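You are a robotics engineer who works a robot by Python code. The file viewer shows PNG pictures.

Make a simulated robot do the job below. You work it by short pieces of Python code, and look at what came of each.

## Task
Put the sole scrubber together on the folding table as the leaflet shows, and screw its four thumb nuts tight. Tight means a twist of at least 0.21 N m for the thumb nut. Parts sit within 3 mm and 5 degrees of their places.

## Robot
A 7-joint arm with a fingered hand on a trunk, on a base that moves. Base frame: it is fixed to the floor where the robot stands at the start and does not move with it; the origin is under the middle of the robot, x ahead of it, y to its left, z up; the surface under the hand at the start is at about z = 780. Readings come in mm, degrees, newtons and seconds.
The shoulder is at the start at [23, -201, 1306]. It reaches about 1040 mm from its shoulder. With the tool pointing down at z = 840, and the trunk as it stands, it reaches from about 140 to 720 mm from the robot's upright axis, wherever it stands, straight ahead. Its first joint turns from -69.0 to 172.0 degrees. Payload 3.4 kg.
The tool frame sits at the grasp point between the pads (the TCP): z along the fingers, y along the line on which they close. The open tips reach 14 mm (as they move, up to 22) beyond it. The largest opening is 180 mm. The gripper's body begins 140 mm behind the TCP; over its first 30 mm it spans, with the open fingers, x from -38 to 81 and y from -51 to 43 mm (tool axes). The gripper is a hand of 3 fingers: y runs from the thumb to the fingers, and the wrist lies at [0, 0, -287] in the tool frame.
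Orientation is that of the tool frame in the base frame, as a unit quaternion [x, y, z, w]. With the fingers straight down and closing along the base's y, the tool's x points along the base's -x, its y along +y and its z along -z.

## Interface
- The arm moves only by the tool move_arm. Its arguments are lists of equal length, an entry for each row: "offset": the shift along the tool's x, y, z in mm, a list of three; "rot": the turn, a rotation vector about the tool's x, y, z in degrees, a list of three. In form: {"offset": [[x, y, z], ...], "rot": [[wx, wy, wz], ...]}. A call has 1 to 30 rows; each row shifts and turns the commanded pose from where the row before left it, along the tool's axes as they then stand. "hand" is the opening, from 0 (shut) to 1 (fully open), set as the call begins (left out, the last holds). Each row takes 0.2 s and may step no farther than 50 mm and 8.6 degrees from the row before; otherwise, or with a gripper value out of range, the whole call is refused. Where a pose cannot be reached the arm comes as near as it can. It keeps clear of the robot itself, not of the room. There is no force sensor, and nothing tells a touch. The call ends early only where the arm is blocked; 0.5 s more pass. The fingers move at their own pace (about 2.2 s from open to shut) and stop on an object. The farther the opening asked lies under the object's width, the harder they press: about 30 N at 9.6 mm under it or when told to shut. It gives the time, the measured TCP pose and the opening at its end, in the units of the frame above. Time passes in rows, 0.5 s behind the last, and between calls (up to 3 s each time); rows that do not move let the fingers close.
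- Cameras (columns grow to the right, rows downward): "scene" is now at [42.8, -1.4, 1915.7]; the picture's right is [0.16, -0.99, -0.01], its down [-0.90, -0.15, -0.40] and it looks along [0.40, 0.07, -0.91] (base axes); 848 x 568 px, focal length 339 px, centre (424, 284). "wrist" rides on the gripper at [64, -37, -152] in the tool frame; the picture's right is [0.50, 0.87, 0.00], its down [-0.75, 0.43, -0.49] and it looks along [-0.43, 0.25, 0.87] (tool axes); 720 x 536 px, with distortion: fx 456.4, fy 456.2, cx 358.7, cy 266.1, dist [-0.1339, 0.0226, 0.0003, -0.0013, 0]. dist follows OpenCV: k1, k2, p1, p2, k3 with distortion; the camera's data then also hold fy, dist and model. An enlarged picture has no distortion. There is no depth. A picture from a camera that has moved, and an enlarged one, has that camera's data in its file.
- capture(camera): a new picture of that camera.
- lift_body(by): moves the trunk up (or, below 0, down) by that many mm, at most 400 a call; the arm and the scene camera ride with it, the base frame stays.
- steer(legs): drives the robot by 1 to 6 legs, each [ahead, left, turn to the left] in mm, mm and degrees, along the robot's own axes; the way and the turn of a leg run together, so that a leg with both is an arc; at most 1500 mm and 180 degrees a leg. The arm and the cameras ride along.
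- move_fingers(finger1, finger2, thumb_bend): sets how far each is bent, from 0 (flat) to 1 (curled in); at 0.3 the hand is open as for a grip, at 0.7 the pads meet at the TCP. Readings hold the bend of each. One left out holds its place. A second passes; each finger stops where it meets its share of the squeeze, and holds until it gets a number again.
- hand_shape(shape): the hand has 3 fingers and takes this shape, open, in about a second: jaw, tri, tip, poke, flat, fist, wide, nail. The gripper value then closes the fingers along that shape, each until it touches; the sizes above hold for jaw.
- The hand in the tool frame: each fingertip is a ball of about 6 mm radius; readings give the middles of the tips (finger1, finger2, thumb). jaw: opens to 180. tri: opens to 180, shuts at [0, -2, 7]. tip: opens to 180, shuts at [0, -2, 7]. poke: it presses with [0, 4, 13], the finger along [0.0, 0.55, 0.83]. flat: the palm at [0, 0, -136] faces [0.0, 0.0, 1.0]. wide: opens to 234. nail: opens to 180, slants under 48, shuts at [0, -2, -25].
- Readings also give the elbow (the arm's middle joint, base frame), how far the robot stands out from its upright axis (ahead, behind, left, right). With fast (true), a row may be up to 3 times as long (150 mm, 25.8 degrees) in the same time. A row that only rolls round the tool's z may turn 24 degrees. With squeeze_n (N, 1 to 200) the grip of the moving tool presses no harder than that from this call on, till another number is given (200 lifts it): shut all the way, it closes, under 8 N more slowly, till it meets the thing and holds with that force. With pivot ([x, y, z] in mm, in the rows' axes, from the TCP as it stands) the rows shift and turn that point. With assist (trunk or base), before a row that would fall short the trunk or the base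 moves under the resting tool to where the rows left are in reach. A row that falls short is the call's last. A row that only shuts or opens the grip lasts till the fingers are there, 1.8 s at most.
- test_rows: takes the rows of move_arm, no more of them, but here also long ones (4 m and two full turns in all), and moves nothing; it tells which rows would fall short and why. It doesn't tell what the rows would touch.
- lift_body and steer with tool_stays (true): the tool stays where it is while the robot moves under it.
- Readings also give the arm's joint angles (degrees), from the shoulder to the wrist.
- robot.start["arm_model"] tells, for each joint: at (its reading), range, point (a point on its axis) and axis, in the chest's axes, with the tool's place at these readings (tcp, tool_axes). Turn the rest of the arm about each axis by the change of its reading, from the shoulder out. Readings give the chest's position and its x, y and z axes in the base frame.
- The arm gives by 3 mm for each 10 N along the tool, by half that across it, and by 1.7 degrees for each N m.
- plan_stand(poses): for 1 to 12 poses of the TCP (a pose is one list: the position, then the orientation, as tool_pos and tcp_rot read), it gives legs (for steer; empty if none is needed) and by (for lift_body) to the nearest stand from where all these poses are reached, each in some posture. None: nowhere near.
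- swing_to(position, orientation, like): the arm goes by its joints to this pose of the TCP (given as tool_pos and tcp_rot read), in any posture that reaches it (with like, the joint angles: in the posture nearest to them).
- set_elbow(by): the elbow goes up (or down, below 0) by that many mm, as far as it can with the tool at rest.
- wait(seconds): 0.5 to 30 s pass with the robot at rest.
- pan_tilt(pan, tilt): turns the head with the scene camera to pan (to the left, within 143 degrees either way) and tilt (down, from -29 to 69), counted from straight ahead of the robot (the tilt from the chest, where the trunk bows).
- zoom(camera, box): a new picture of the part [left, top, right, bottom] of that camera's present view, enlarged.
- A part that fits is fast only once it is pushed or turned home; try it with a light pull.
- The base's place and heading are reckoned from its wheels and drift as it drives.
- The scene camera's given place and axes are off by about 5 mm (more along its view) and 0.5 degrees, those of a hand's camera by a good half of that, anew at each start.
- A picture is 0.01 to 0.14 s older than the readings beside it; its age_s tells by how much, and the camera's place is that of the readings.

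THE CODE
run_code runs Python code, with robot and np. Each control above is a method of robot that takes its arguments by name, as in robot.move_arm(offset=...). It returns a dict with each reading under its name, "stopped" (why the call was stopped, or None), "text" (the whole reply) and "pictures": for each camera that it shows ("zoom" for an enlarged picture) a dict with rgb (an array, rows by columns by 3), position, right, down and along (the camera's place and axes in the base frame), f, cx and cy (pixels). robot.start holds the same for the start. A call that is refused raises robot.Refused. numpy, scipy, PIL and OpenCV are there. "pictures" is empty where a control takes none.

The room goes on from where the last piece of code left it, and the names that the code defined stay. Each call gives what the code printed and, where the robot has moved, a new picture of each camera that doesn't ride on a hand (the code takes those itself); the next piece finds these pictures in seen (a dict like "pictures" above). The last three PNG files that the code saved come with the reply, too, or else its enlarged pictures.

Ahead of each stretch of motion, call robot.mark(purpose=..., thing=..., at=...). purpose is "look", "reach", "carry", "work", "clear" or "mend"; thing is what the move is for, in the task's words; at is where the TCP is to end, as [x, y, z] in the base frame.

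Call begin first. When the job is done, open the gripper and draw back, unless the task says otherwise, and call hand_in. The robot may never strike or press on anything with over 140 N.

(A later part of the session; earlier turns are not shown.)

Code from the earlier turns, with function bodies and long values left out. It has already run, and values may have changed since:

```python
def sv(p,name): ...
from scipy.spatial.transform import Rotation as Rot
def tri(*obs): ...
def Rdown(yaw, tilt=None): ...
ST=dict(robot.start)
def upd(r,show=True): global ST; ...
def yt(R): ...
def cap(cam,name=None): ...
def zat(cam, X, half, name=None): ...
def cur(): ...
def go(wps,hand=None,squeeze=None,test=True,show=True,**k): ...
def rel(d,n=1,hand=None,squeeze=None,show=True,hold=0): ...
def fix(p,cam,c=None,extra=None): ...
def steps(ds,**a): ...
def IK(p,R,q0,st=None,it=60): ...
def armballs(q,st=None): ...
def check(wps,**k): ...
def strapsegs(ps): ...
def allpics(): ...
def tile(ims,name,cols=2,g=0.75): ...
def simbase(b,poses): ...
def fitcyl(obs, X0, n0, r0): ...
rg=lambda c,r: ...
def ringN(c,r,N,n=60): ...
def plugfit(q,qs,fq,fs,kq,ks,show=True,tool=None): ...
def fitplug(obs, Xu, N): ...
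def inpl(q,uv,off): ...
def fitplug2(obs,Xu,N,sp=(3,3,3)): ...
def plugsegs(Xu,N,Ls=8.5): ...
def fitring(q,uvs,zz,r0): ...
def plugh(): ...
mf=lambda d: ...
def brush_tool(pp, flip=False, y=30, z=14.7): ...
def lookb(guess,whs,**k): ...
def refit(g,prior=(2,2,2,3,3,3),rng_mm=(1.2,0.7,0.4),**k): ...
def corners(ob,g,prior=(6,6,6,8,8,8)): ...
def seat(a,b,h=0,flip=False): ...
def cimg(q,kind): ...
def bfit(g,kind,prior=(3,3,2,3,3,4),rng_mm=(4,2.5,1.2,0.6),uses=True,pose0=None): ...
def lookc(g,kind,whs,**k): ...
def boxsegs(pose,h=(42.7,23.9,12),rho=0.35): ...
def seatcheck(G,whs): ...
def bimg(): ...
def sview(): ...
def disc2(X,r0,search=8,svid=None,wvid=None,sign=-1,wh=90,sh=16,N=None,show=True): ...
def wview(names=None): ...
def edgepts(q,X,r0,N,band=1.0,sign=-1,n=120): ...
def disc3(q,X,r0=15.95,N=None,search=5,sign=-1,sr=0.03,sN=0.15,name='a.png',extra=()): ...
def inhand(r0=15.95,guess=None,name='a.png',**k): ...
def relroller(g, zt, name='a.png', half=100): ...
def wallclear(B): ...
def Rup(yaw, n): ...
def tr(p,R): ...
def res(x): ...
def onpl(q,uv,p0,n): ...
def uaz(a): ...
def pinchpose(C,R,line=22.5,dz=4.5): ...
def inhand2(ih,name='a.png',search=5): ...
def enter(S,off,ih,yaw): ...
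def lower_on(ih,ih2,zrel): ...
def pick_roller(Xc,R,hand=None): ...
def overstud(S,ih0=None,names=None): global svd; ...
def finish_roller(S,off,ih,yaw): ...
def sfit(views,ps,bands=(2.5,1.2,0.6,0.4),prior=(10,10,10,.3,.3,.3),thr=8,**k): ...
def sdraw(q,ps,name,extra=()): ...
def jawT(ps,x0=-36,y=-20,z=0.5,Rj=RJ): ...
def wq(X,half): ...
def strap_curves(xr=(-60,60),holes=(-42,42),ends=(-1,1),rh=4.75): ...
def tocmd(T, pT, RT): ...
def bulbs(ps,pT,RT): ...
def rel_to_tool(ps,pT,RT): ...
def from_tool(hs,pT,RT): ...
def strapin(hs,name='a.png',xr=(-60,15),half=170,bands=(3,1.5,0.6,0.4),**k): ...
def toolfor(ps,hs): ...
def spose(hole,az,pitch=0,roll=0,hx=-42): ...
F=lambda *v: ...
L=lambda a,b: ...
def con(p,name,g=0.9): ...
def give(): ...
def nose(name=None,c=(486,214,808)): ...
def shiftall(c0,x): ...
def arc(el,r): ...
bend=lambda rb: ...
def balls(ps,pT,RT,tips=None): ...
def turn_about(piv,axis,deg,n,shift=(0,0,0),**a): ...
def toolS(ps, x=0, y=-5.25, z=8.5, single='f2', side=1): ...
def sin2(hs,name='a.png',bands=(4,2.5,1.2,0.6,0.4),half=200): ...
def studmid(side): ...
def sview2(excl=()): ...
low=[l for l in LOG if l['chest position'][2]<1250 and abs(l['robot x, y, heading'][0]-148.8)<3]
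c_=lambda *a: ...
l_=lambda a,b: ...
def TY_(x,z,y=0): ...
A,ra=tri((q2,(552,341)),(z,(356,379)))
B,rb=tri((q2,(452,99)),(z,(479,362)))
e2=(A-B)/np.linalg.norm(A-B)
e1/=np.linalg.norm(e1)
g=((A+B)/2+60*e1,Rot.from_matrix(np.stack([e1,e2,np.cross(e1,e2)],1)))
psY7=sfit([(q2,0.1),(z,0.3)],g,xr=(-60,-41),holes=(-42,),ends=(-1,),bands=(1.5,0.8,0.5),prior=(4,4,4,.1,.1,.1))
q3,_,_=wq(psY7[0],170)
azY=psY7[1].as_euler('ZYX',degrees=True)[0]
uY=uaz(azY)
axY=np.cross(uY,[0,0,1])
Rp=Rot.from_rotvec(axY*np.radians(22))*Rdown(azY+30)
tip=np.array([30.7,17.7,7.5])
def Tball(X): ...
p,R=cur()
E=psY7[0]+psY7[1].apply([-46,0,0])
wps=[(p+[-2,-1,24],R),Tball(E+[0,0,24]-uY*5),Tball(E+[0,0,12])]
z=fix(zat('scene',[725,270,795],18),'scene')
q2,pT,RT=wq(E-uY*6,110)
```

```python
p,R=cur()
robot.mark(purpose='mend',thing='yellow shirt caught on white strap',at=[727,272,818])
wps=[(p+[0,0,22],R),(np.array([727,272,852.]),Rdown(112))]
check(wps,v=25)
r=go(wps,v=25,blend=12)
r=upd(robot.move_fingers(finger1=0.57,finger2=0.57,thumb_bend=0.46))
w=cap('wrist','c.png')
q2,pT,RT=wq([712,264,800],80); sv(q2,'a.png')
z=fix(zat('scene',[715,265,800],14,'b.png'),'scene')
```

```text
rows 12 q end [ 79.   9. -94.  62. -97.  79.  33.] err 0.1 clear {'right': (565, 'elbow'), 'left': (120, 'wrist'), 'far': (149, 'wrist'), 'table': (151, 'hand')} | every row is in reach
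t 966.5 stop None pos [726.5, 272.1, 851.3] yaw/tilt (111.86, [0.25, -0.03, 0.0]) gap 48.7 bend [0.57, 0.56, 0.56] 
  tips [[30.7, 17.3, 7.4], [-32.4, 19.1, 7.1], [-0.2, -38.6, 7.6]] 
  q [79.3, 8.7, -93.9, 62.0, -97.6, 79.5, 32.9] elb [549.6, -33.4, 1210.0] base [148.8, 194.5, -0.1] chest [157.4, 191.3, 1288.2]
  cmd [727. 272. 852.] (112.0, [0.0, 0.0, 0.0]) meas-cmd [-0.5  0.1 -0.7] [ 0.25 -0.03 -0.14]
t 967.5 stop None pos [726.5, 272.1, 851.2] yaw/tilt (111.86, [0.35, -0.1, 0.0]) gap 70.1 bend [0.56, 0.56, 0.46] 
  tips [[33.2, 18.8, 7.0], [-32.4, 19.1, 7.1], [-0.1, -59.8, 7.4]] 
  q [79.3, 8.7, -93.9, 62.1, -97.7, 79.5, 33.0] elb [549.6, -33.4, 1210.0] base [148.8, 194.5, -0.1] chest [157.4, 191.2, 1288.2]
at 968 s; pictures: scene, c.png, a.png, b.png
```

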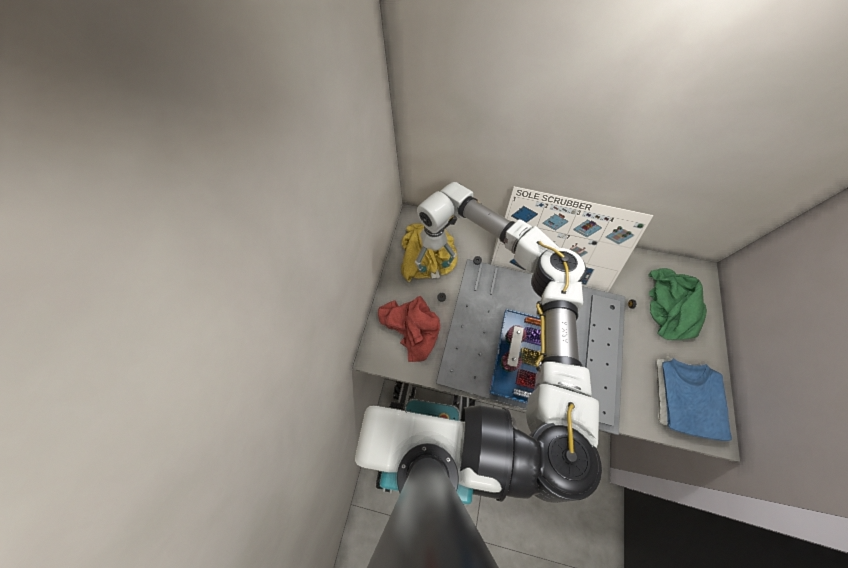

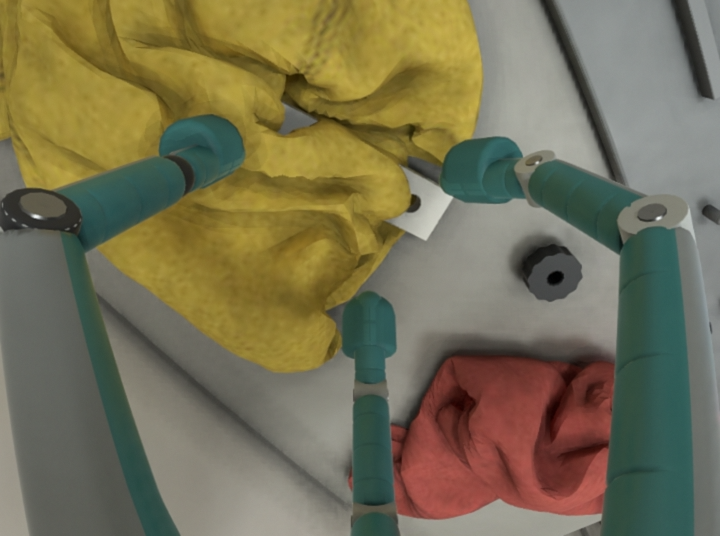

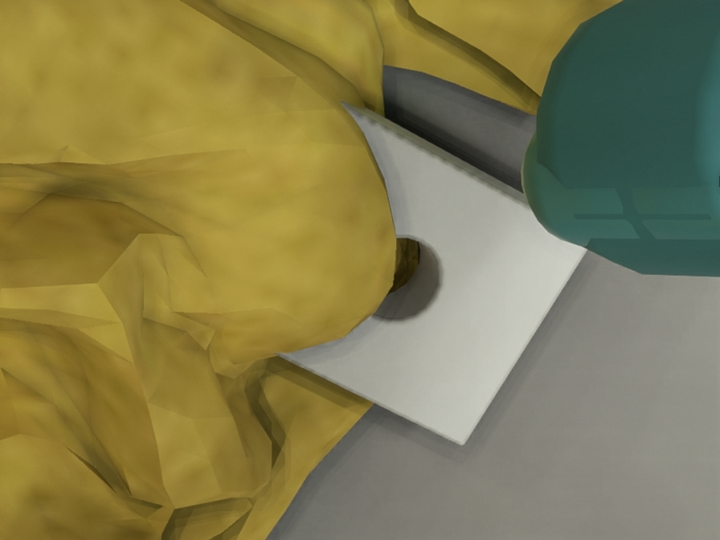

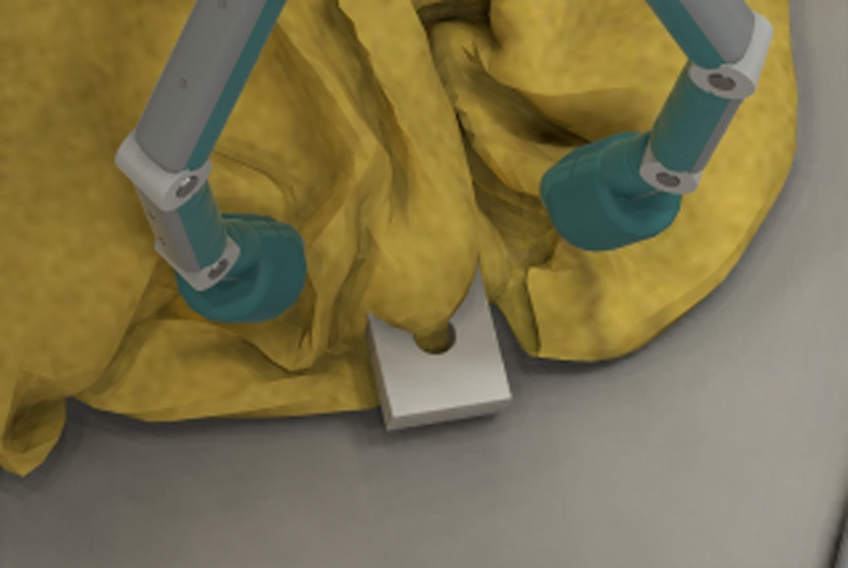

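```python
A,ra=tri((q2,(463,445)),(z,(386,418))); B,rb=tri((q2,(597,235)),(z,(511,398))); print(A,ra,B,rb,np.linalg.norm(A-B))
e2=(A-B)/np.linalg.norm(A-B); e1=np.cross(e2,[0,0,1]); e1/=np.linalg.norm(e1)
g=((A+B)/2+60*e1,Rot.from_matrix(np.stack([e1,e2,np.cross(e1,e2)],1)))
psY8=sfit([(q2,0.1),(z,0.3)],g,xr=(-60,-41),holes=(-42,),ends=(-1,),bands=(1.5,0.8,0.5),prior=(4,4,4,.1,.1,.1))
q3,_,_=wq(psY8[0],170); sdraw(q3,psY8,'b.png'); sdraw(q2,psY8,'a.png')
q4,_,_=wq(psY8[0]+psY8[1].apply([-42,0,-4]),25); con(q4,'c.png',0.6)
for x in (-60,-42,0,42,60): print(x,psY8[0]+psY8[1].apply([x,0,0]))
```

```text
[684.02 268.25 792.93] [0.49, 0.49] [694.98 241.71 789.72] [0.21, 0.21] 28.890545557166323
strap [744.79 276.48 800.61] yaw/pitch/roll [21.4 -8.6  7.6] n [41, 46] med 0.31
-60 [689.56 254.84 791.62]
-42 [706.13 261.33 794.32]
0 [744.79 276.48 800.61]
42 [783.45 291.63 806.9 ]
60 [800.02 298.12 809.6 ]
at 968 s; pictures: b.png, a.png, c.png
```

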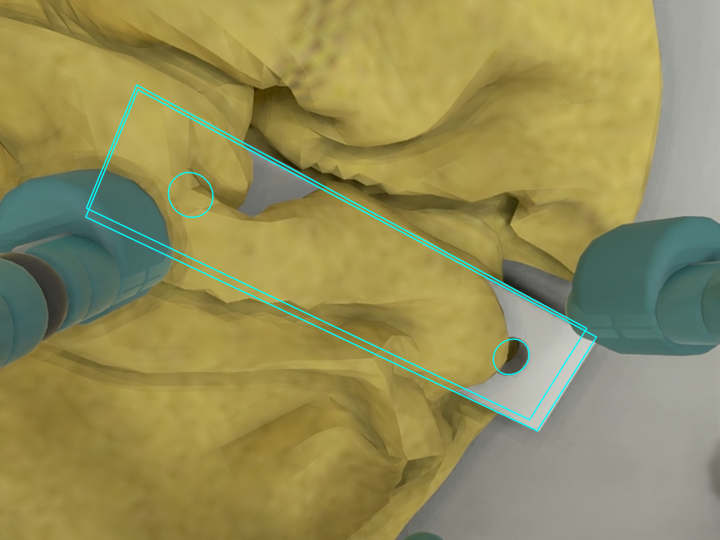

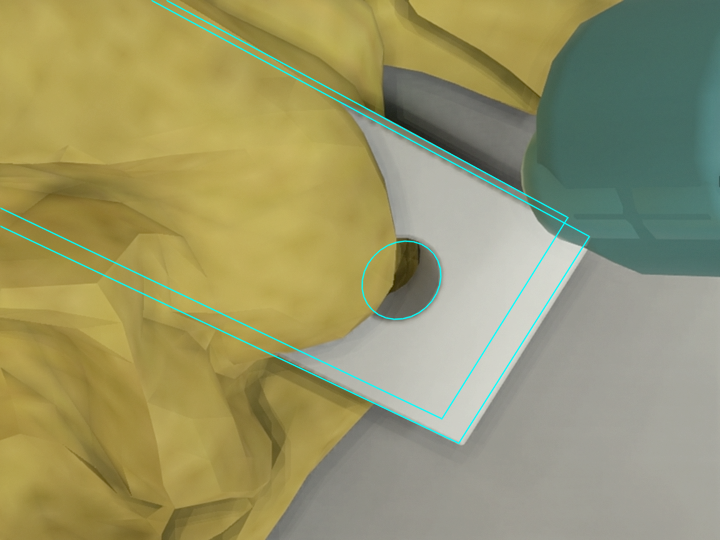

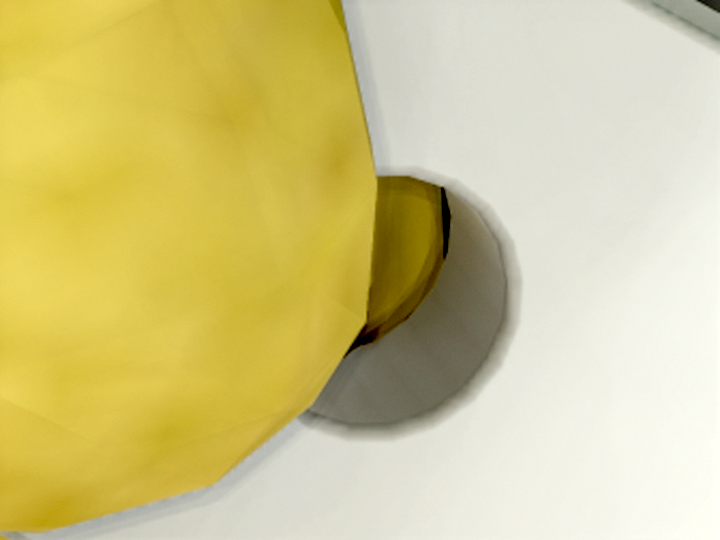

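```python
azY=21.4; uY=uaz(azY); axY=np.cross(uY,[0,0,1])
X=psY8[0]+psY8[1].apply([-22,0,0]); print(X)
Rp=Rot.from_rotvec(axY*np.radians(4))*Rdown(azY+90)
T=tocmd((X+[0,0,17]-uY*1,Rp),pT,RT); print(T[0],yt(T[1]))
r=go([T],v=14,w=3,squeeze=18)
w=cap('wrist','a.png')
q2,pT,RT=wq(X,130); con(q2,'b.png',0.8)
z=fix(zat('scene',[722,268,800],16,'c.png'),'scene')
```

```text
[724.54 268.55 797.31]
[722.95 267.12 815.19] (111.51, [1.17, -3.81, 0.0])
t 969.0 stop None pos [722.9, 267.5, 814.7] yaw/tilt (111.44, [1.23, -3.89, 0.0]) gap 70.8 bend [0.56, 0.56, 0.46] 
  tips [[33.2, 18.8, 7.0], [-32.4, 19.1, 7.1], [0.3, -61.1, 8.0]] 
  q [77.0, 10.7, -95.9, 66.3, -102.4, 73.8, 36.9] elb [544.1, -45.8, 1195.2] base [148.8, 194.5, -0.1] chest [157.2, 191.2, 1288.2]
  cmd [722.95 267.12 815.19] (111.51, [1.17, -3.81, 0.0]) meas-cmd [-0.05  0.38 -0.49] [ 0.07 -0.08 -0.07]
at 970 s; pictures: scene, a.png, b.png, c.png
```

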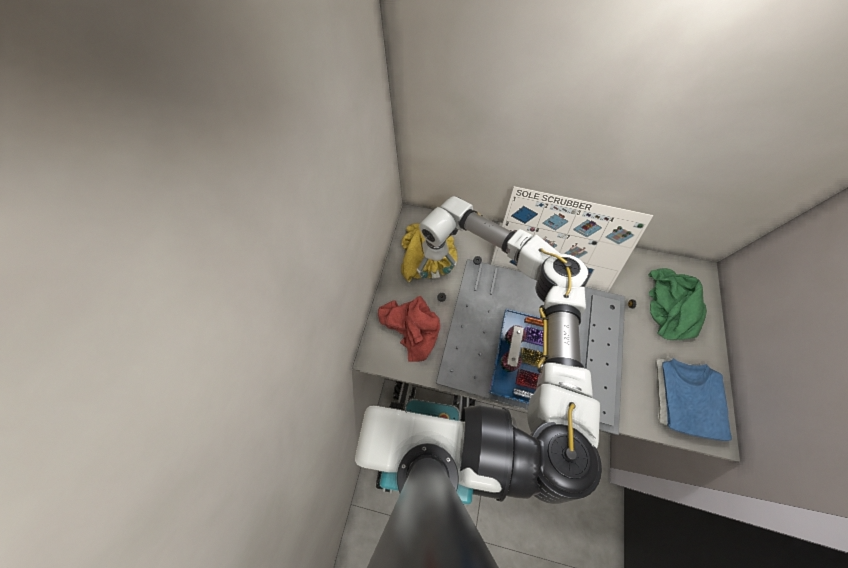

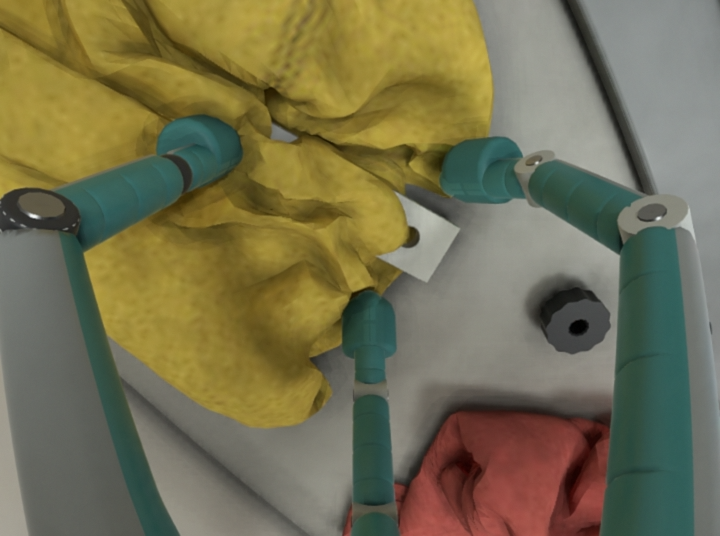

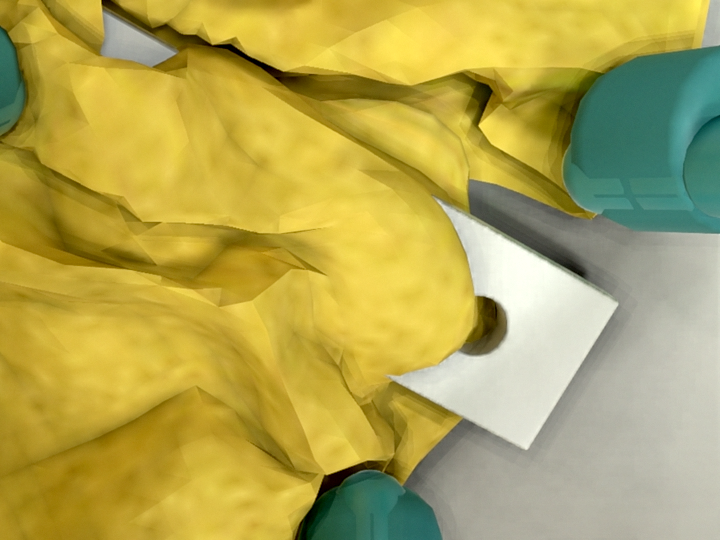

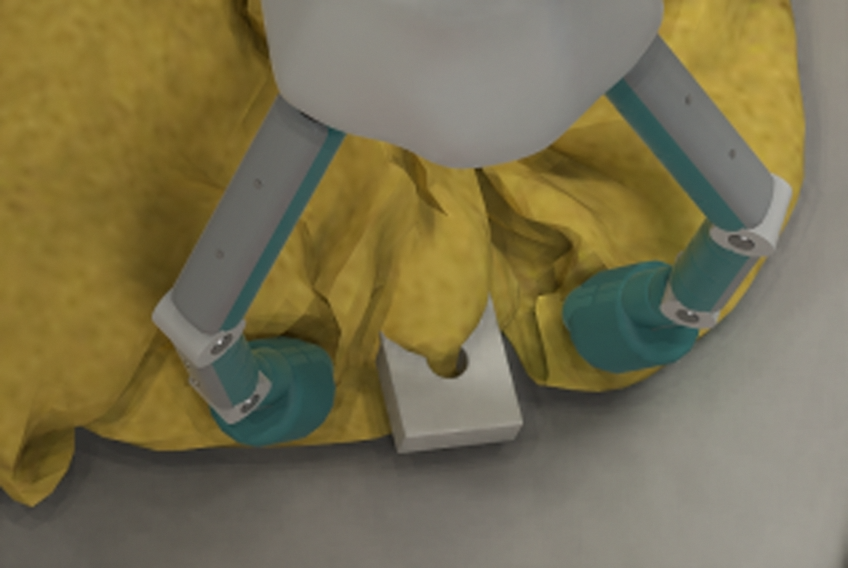

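```python
p,R=cur()
r=turn_about(p,axY,-7,4,shift=(0,0,-1))
q2,pT,RT=wq(X-uY*20,90); z=fix(zat('scene',[705,262,800],14),'scene')
psY9=sfit([(q2,0.1),(z,0.3)],(psY8[0]+[0,0,-2],Rot.from_euler('ZYX',[21.4,-1,5],degrees=True)),xr=(-60,-41),holes=(-42,),ends=(-1,),bands=(4,2.5,1.5,0.8,0.5),prior=(4,4,4,.1,.1,.1))
sdraw(q2,psY9,'a.png'); sdraw(z,psY9,'b.png'); balls(psY9,pT,RT); w=cap('wrist','c.png')
```

```text
t 971.1 stop None pos [723.1, 268.4, 814.7] yaw/tilt (111.6, [-0.93, 2.3, 0.0]) gap 71.6 bend [0.56, 0.56, 0.46] 
  tips [[33.2, 18.8, 7.0], [-32.4, 19.1, 7.1], [0.2, -61.5, 7.2]] 
  q [76.4, 6.6, -94.8, 56.6, -97.5, 79.0, 30.1] elb [546.4, -21.1, 1187.8] base [148.8, 194.5, -0.1] chest [155.6, 190.9, 1288.0]
  cmd [722.95 267.12 814.19] (111.53, [-1.39, 2.71, 0.0]) meas-cmd [0.15 1.28 0.51] [ 0.46 -0.41  0.07]
strap [745.23 276.7  795.22] yaw/pitch/roll [22.7  2.5  9. ] n [39, 37] med 0.28
f1 strap frame [-44.7 -29.4  16.8] z 809.1
f2 strap frame [-43.6  35.3   6.5] z 809.1
th strap frame [36.3  1.5 11.6] z 805.3
at 971 s; pictures: scene, a.png, b.png, c.png
```

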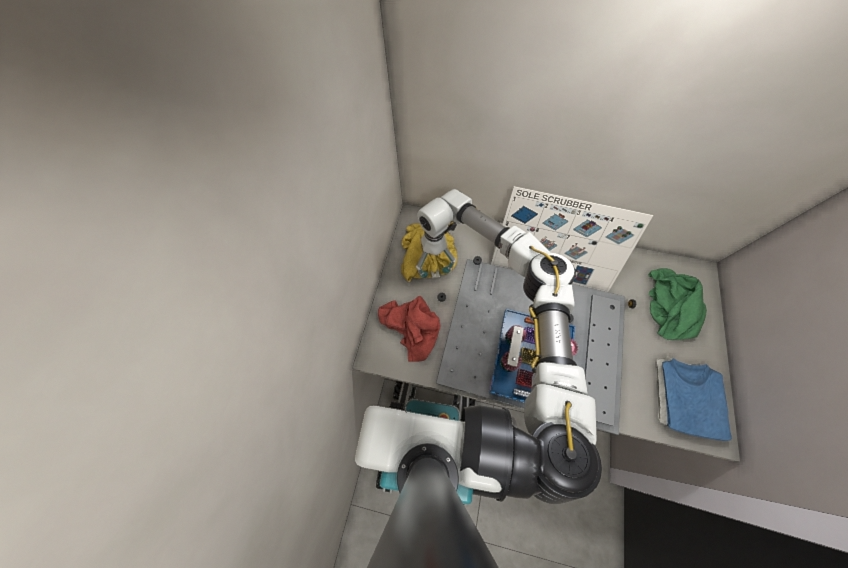

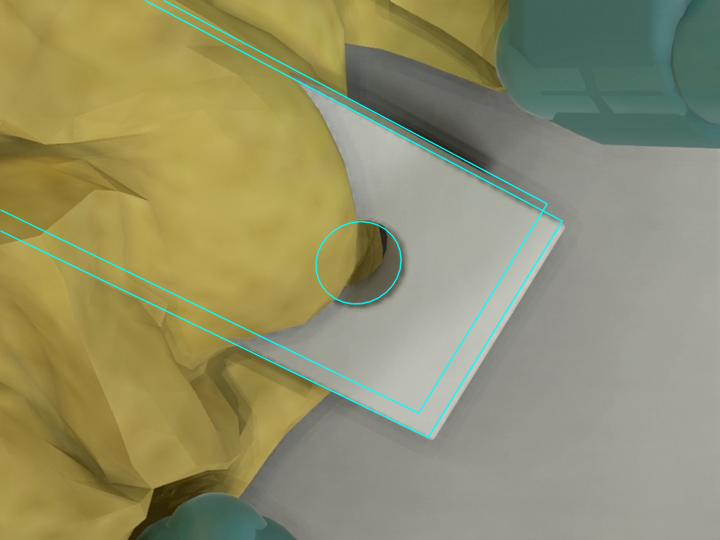

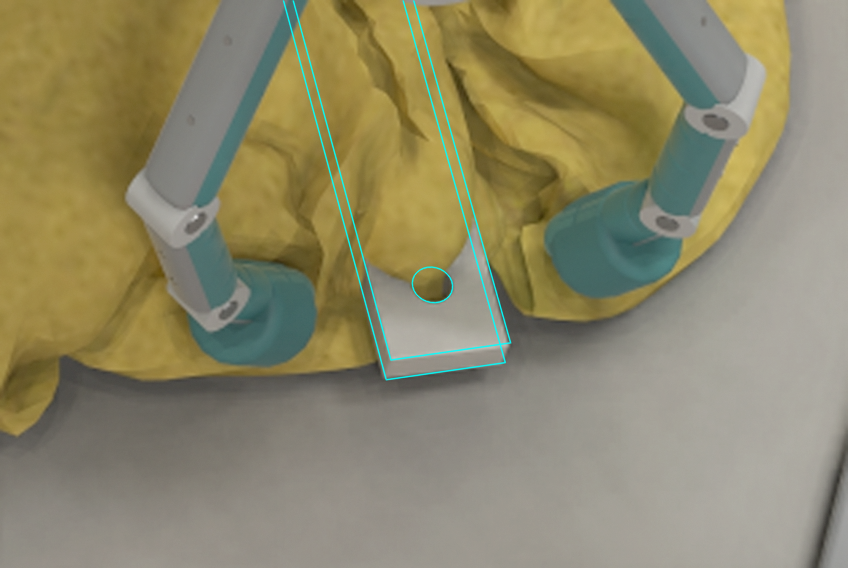

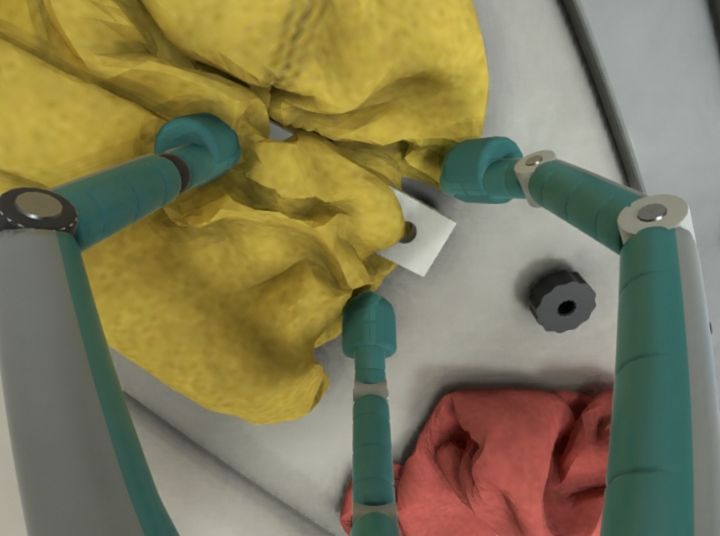

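```python
r=rel([0,0,-2],1,show=False)
r=upd(robot.move_fingers(finger1=0.72,finger2=0.72))
w=cap('wrist','a.png')
q2,pT,RT=wq(X-uY*10,120); con(q2,'b.png',0.8)
z=fix(zat('scene',[712,265,800],16,'c.png'),'scene')
```

```text
t 973.4 stop None pos [723.5, 268.3, 813.5] yaw/tilt (111.6, [-0.74, 2.17, 0.0]) gap 48.6 bend [0.71, 0.71, 0.46] 
  tips [[4.6, 2.2, 5.1], [-4.9, 1.0, 5.6], [0.2, -61.5, 7.2]] 
  q [76.3, 6.8, -94.9, 56.9, -97.7, 78.6, 30.3] elb [544.8, -18.1, 1190.6] base [148.8, 194.5, -0.1] chest [155.2, 191.0, 1288.0]
at 973 s; pictures: scene, a.png, b.png, c.png
```

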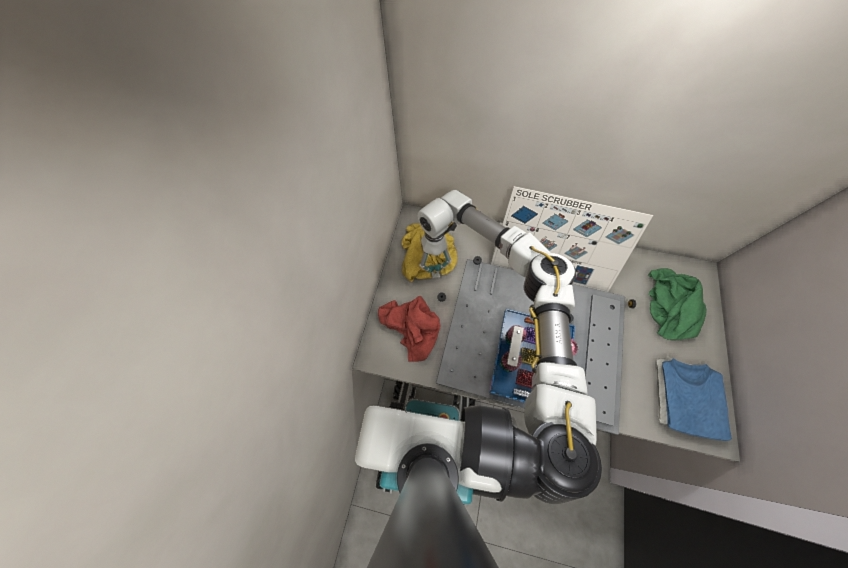

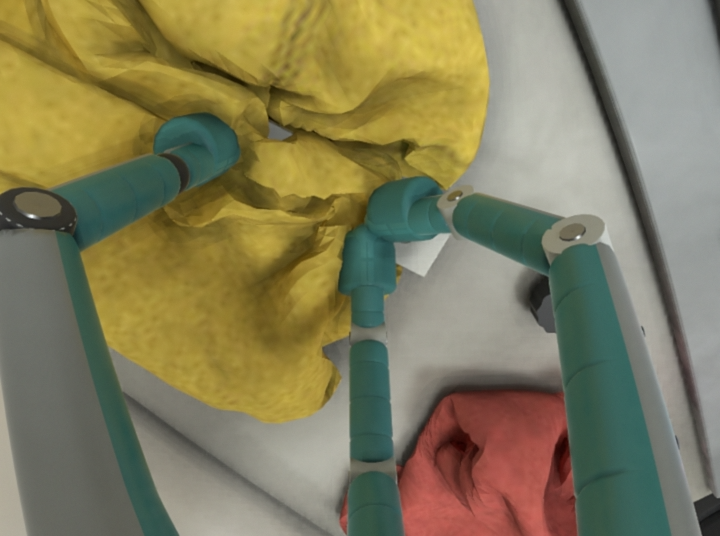

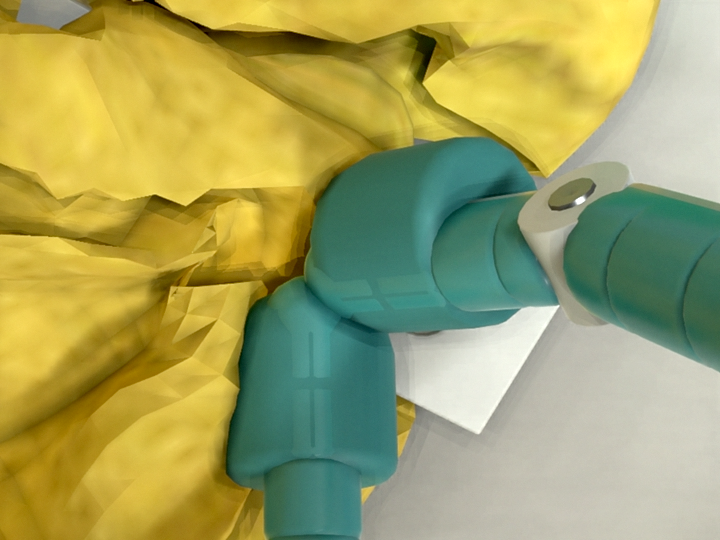

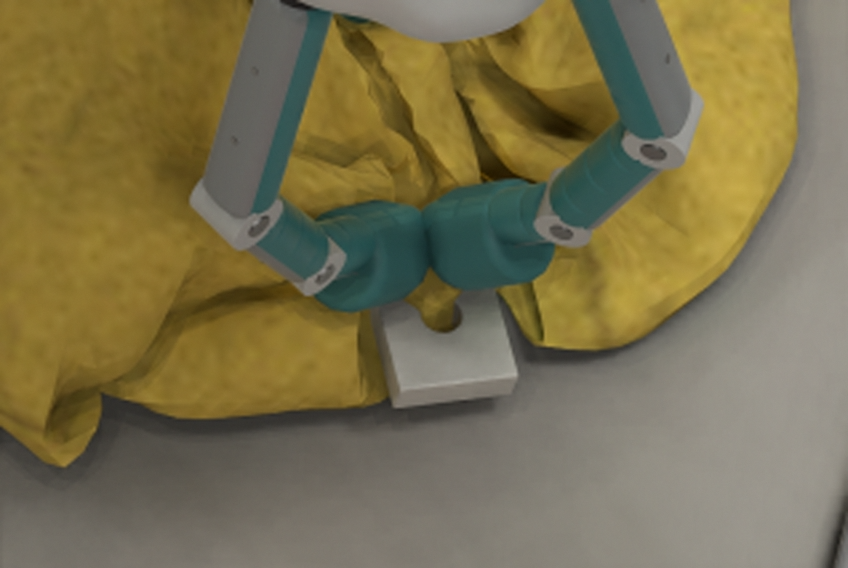

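```python
p,R=cur(); piv=p+R.apply(np.array(ST['fingertips'][2])*[1,1.05,1])
r=turn_about(piv,axY,-12,5,shift=(0,0,-1))
w=cap('wrist','a.png')
q2,pT,RT=wq(X-uY*10,120); con(q2,'b.png',0.8)
z=fix(zat('scene',[712,265,800],16,'c.png'),'scene')
```

```text
t 974.9 stop None pos [727.1, 270.4, 826.5] yaw/tilt (111.6, [-5.11, 12.92, 0.0]) gap 47.9 bend [0.71, 0.71, 0.46] 
  tips [[4.6, 2.2, 5.1], [-4.9, 1.0, 5.6], [-0.3, -61.1, 7.4]] 
  q [76.3, -3.9, -93.8, 33.5, -91.9, 89.6, 16.9] elb [540.7, 51.6, 1190.7] base [148.8, 194.5, -0.1] chest [155.4, 191.4, 1288.0]
  cmd [726.31 268.43 824.29] (111.56, [-5.77, 13.88, 0.0]) meas-cmd [0.79 1.97 2.21] [ 0.66 -0.96  0.  ]
at 975 s; pictures: scene, a.png, b.png, c.png
```

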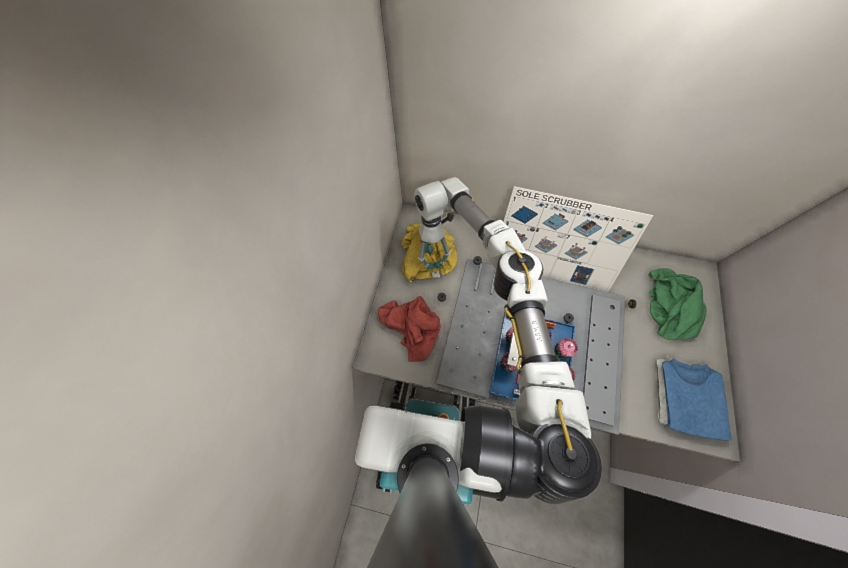

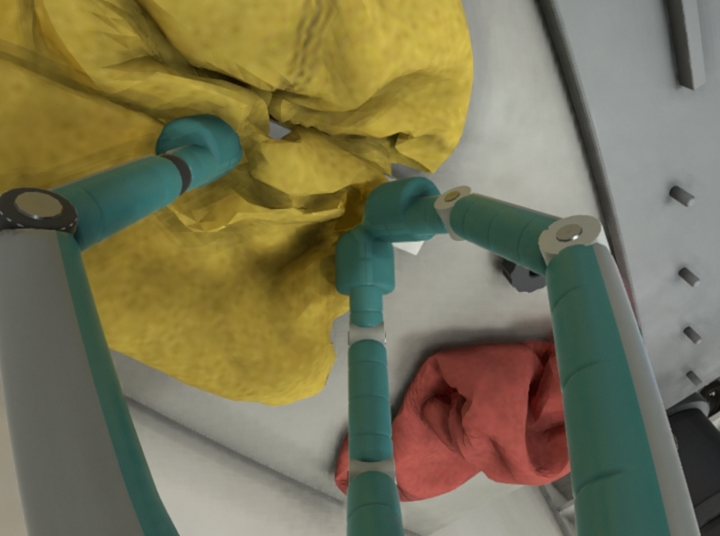

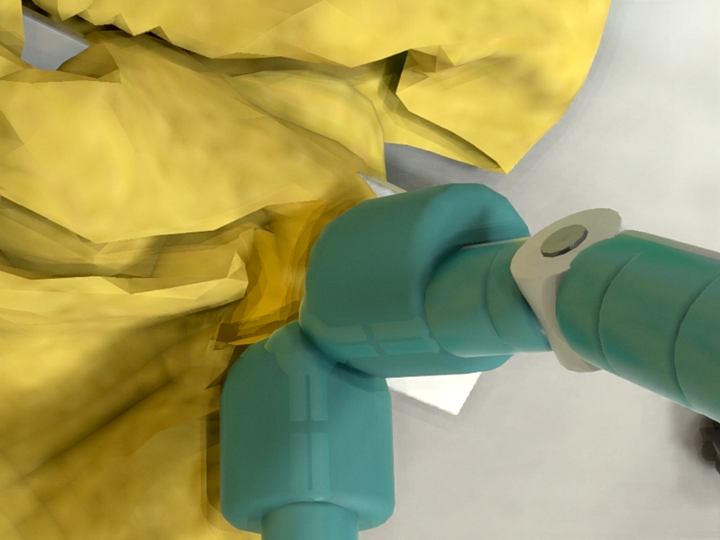

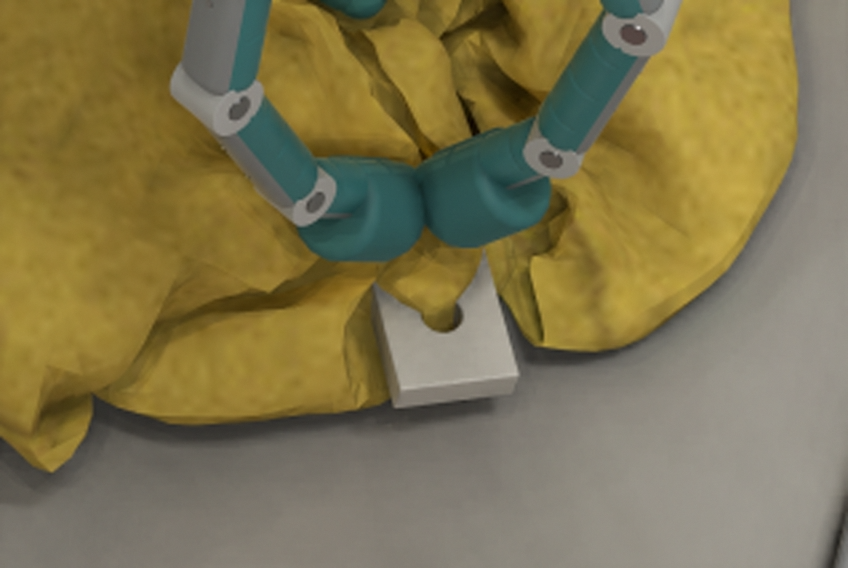

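```python
st=dict(ST); st['chest position']=low[-1]['chest position']; st['chest axes']=low[-1]['chest axes']
p,R=cur()
for deg in (0,6,12,16,20):
    D=Rot.from_rotvec(axY*np.radians(-deg)); q,e=IK(piv+D.apply(p-piv),D*R,[84,5,-88,50,-88,95,20],st,it=200); print(deg+15,q.round(0),round(e,1),wallclear(armballs(q,st)))
# leaning partly sideways
for azl in (-10,-30,-50):
  for deg in (15,25):
    D=Rot.from_rotvec(np.cross(uaz(azl),[0,0,1])*np.radians(-deg)); p2=piv+D.apply(p-piv); q,e=IK(p2,D*R,[84,5,-88,50,-88,95,20],st,it=200); print(azl,deg,p2,q.round(0),round(e,1),wallclear(armballs(q,st)))
print(wallclear(armballs(np.array(ST['joint angles']))))
```

```text
15 [ 88.   2. -90.  49. -89.  99.  26.] 0.1 {'right': (654, 'upper'), 'left': (96, 'wrist'), 'far': (86, 'wrist'), 'table': (156, 'hand')}
21 [ 88.  -4. -90.  36. -88. 104.  19.] 0.0 {'right': (666, 'upper'), 'left': (83, 'wrist'), 'far': (63, 'wrist'), 'table': (157, 'hand')}
27 [ 88. -14. -92.  14. -88. 110.   7.] 0.1 {'right': (685, 'upper'), 'left': (70, 'wrist'), 'far': (45, 'wrist'), 'table': (154, 'cam')}
31 [ 89. -23. -87.   2. -98. 112.  -8.] 52.4 {'right': (703, 'upper'), 'left': (29, 'wrist'), 'far': (64, 'wrist'), 'table': (158, 'cam')}
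35 [  84.  -18.  -34.   10. -149.  115.    2.] 27.7 {'right': (693, 'upper'), 'left': (70, 'wrist'), 'far': (43, 'wrist'), 'table': (153, 'cam')}
-10 15 [733.83 267.11 836.9 ] [ 87. -12. -90.  12. -85. 110.   3.] 0.2 {'right': (681, 'upper'), 'left': (105, 'wrist'), 'far': (30, 'wrist'), 'table': (142, 'cam')}
-10 25 [740.52 265.93 844.01] [  89.  -23.  -88.    2. -102.  113.  -46.] 186.4 {'right': (703, 'upper'), 'left': (30, 'wrist'), 'far': (64, 'wrist'), 'table': (145, 'cam')}
-30 15 [732.51 264.85 833.31] [ 86.  -3. -87.  28. -82. 106.   9.] 0.1 {'right': (664, 'upper'), 'left': (130, 'wrist'), 'far': (33, 'wrist'), 'table': (139, 'cam')}
-30 25 [737.68 261.86 838.15] [  87.  -13. -147.    2.  -14.  112.   -9.] 27.9 {'right': (684, 'upper'), 'left': (140, 'hand'), 'far': (17, 'wrist'), 'table': (129, 'cam')}
-50 15 [730.51 263.43 828.54] [ 84.   4. -85.  40. -82. 101.  14.] 0.2 {'right': (650, 'upper'), 'left': (150, 'hand'), 'far': (44, 'wrist'), 'table': (137, 'cam')}
-50 25 [733.64 259.69 830.36] [ 82.   3. -82.  30. -77. 104.   4.] 0.0 {'right': (653, 'upper'), 'left': (172, 'hand'), 'far': (22, 'wrist'), 'table': (115, 'cam')}
{'right': (666, 'upper'), 'left': (92, 'wrist'), 'far': (98, 'wrist'), 'table': (159, 'hand')}
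at 975 s; pictures: none, as the robot has not moved
```

```python
r=rel([0,0,3],1,show=False)
r=upd(robot.move_fingers(thumb_bend=0.38))
w=cap('wrist','a.png')
q2,pT,RT=wq(X-uY*0,120); con(q2,'b.png',0.8)
z=fix(zat('scene',[720,268,800],18,'c.png'),'scene'); print(give())
```

```text
t 976.4 stop None pos [726.8, 268.5, 828.0] yaw/tilt (111.53, [-5.36, 13.37, 0.0]) gap 62.1 bend [0.71, 0.71, 0.39] 
  tips [[4.6, 2.2, 5.1], [-4.9, 1.0, 5.6], [0.0, -75.2, 8.1]] 
  q [76.4, -4.1, -93.8, 33.2, -91.8, 90.2, 16.8] elb [540.6, 51.0, 1193.3] base [148.8, 194.5, -0.1] chest [155.4, 191.4, 1289.4]
[0.49 0.07 0.71]
at 978 s; pictures: scene, a.png, b.png, c.png
```

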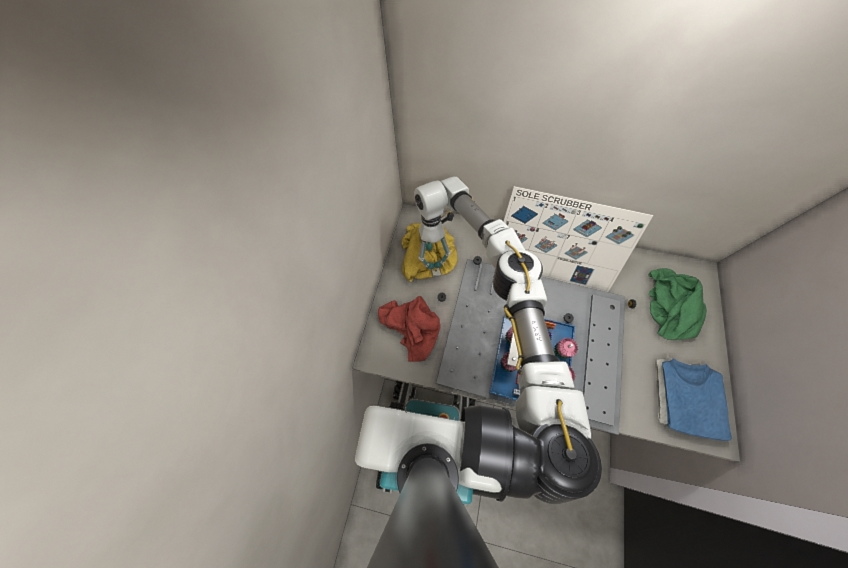

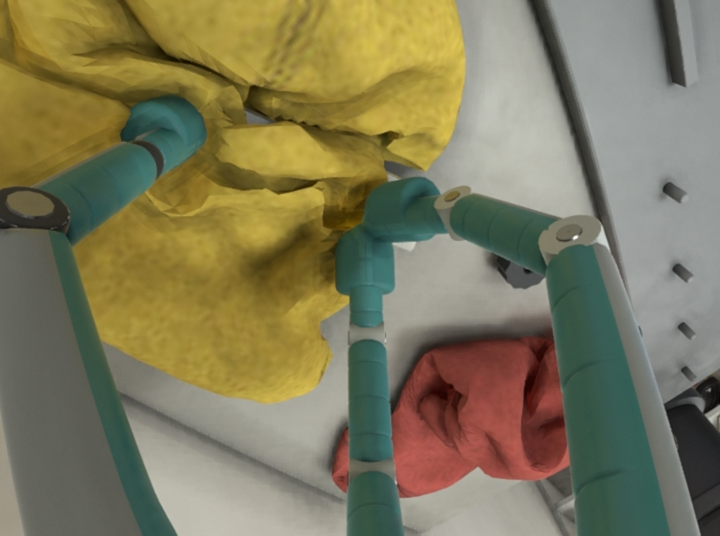

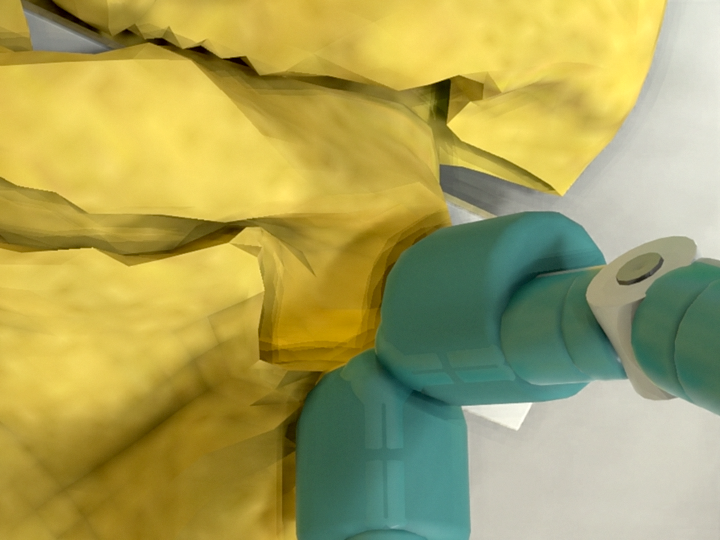

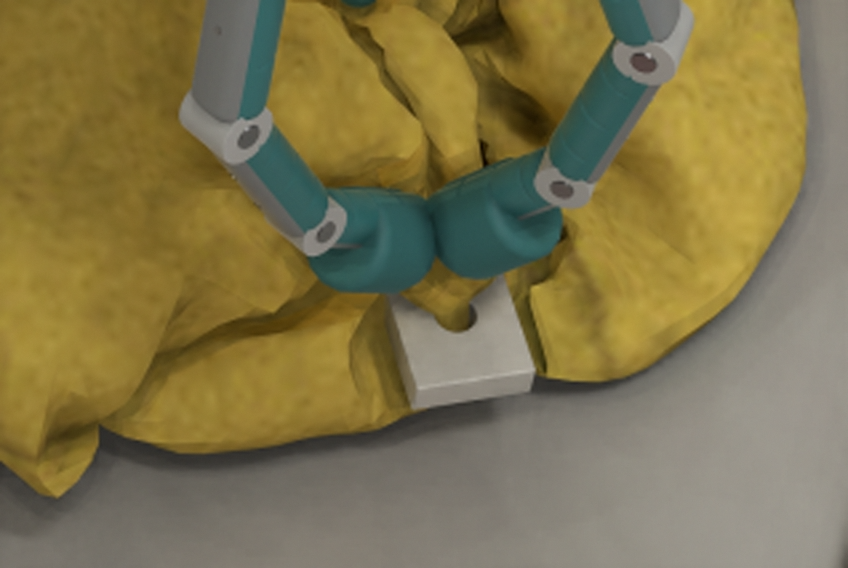

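```python
p,R=cur()
r=go([(p+[-2,-1,14],Rot.from_rotvec(axY*np.radians(-4))*Rdown(111.5))],v=8,w=3.5)
w=cap('wrist','a.png')
q2,pT,RT=wq(X+[0,0,15],140); con(q2,'b.png',0.8)
z=fix(zat('scene',[730,272,810],22,'c.png'),'scene'); print(give())
```

```text
t 980.7 stop None pos [725.5, 266.7, 840.0] yaw/tilt (111.54, [-1.52, 4.08, 0.0]) gap 64.8 bend [0.71, 0.71, 0.38] 
  tips [[4.6, 2.2, 5.1], [-4.9, 1.0, 5.6], [0.0, -78.1, 6.3]] 
  q [78.3, 6.3, -93.9, 56.0, -95.6, 82.2, 29.3] elb [545.8, -14.3, 1202.2] base [148.8, 194.5, -0.1] chest [157.5, 190.4, 1288.4]
  cmd [724.31 267.43 841.29] (111.5, [-1.46, 3.72, 0.0]) meas-cmd [ 1.19 -0.73 -1.29] [-0.06  0.36  0.04]
[ 1.19 -0.73 -1.29]
at 981 s; pictures: scene, a.png, b.png, c.png
```

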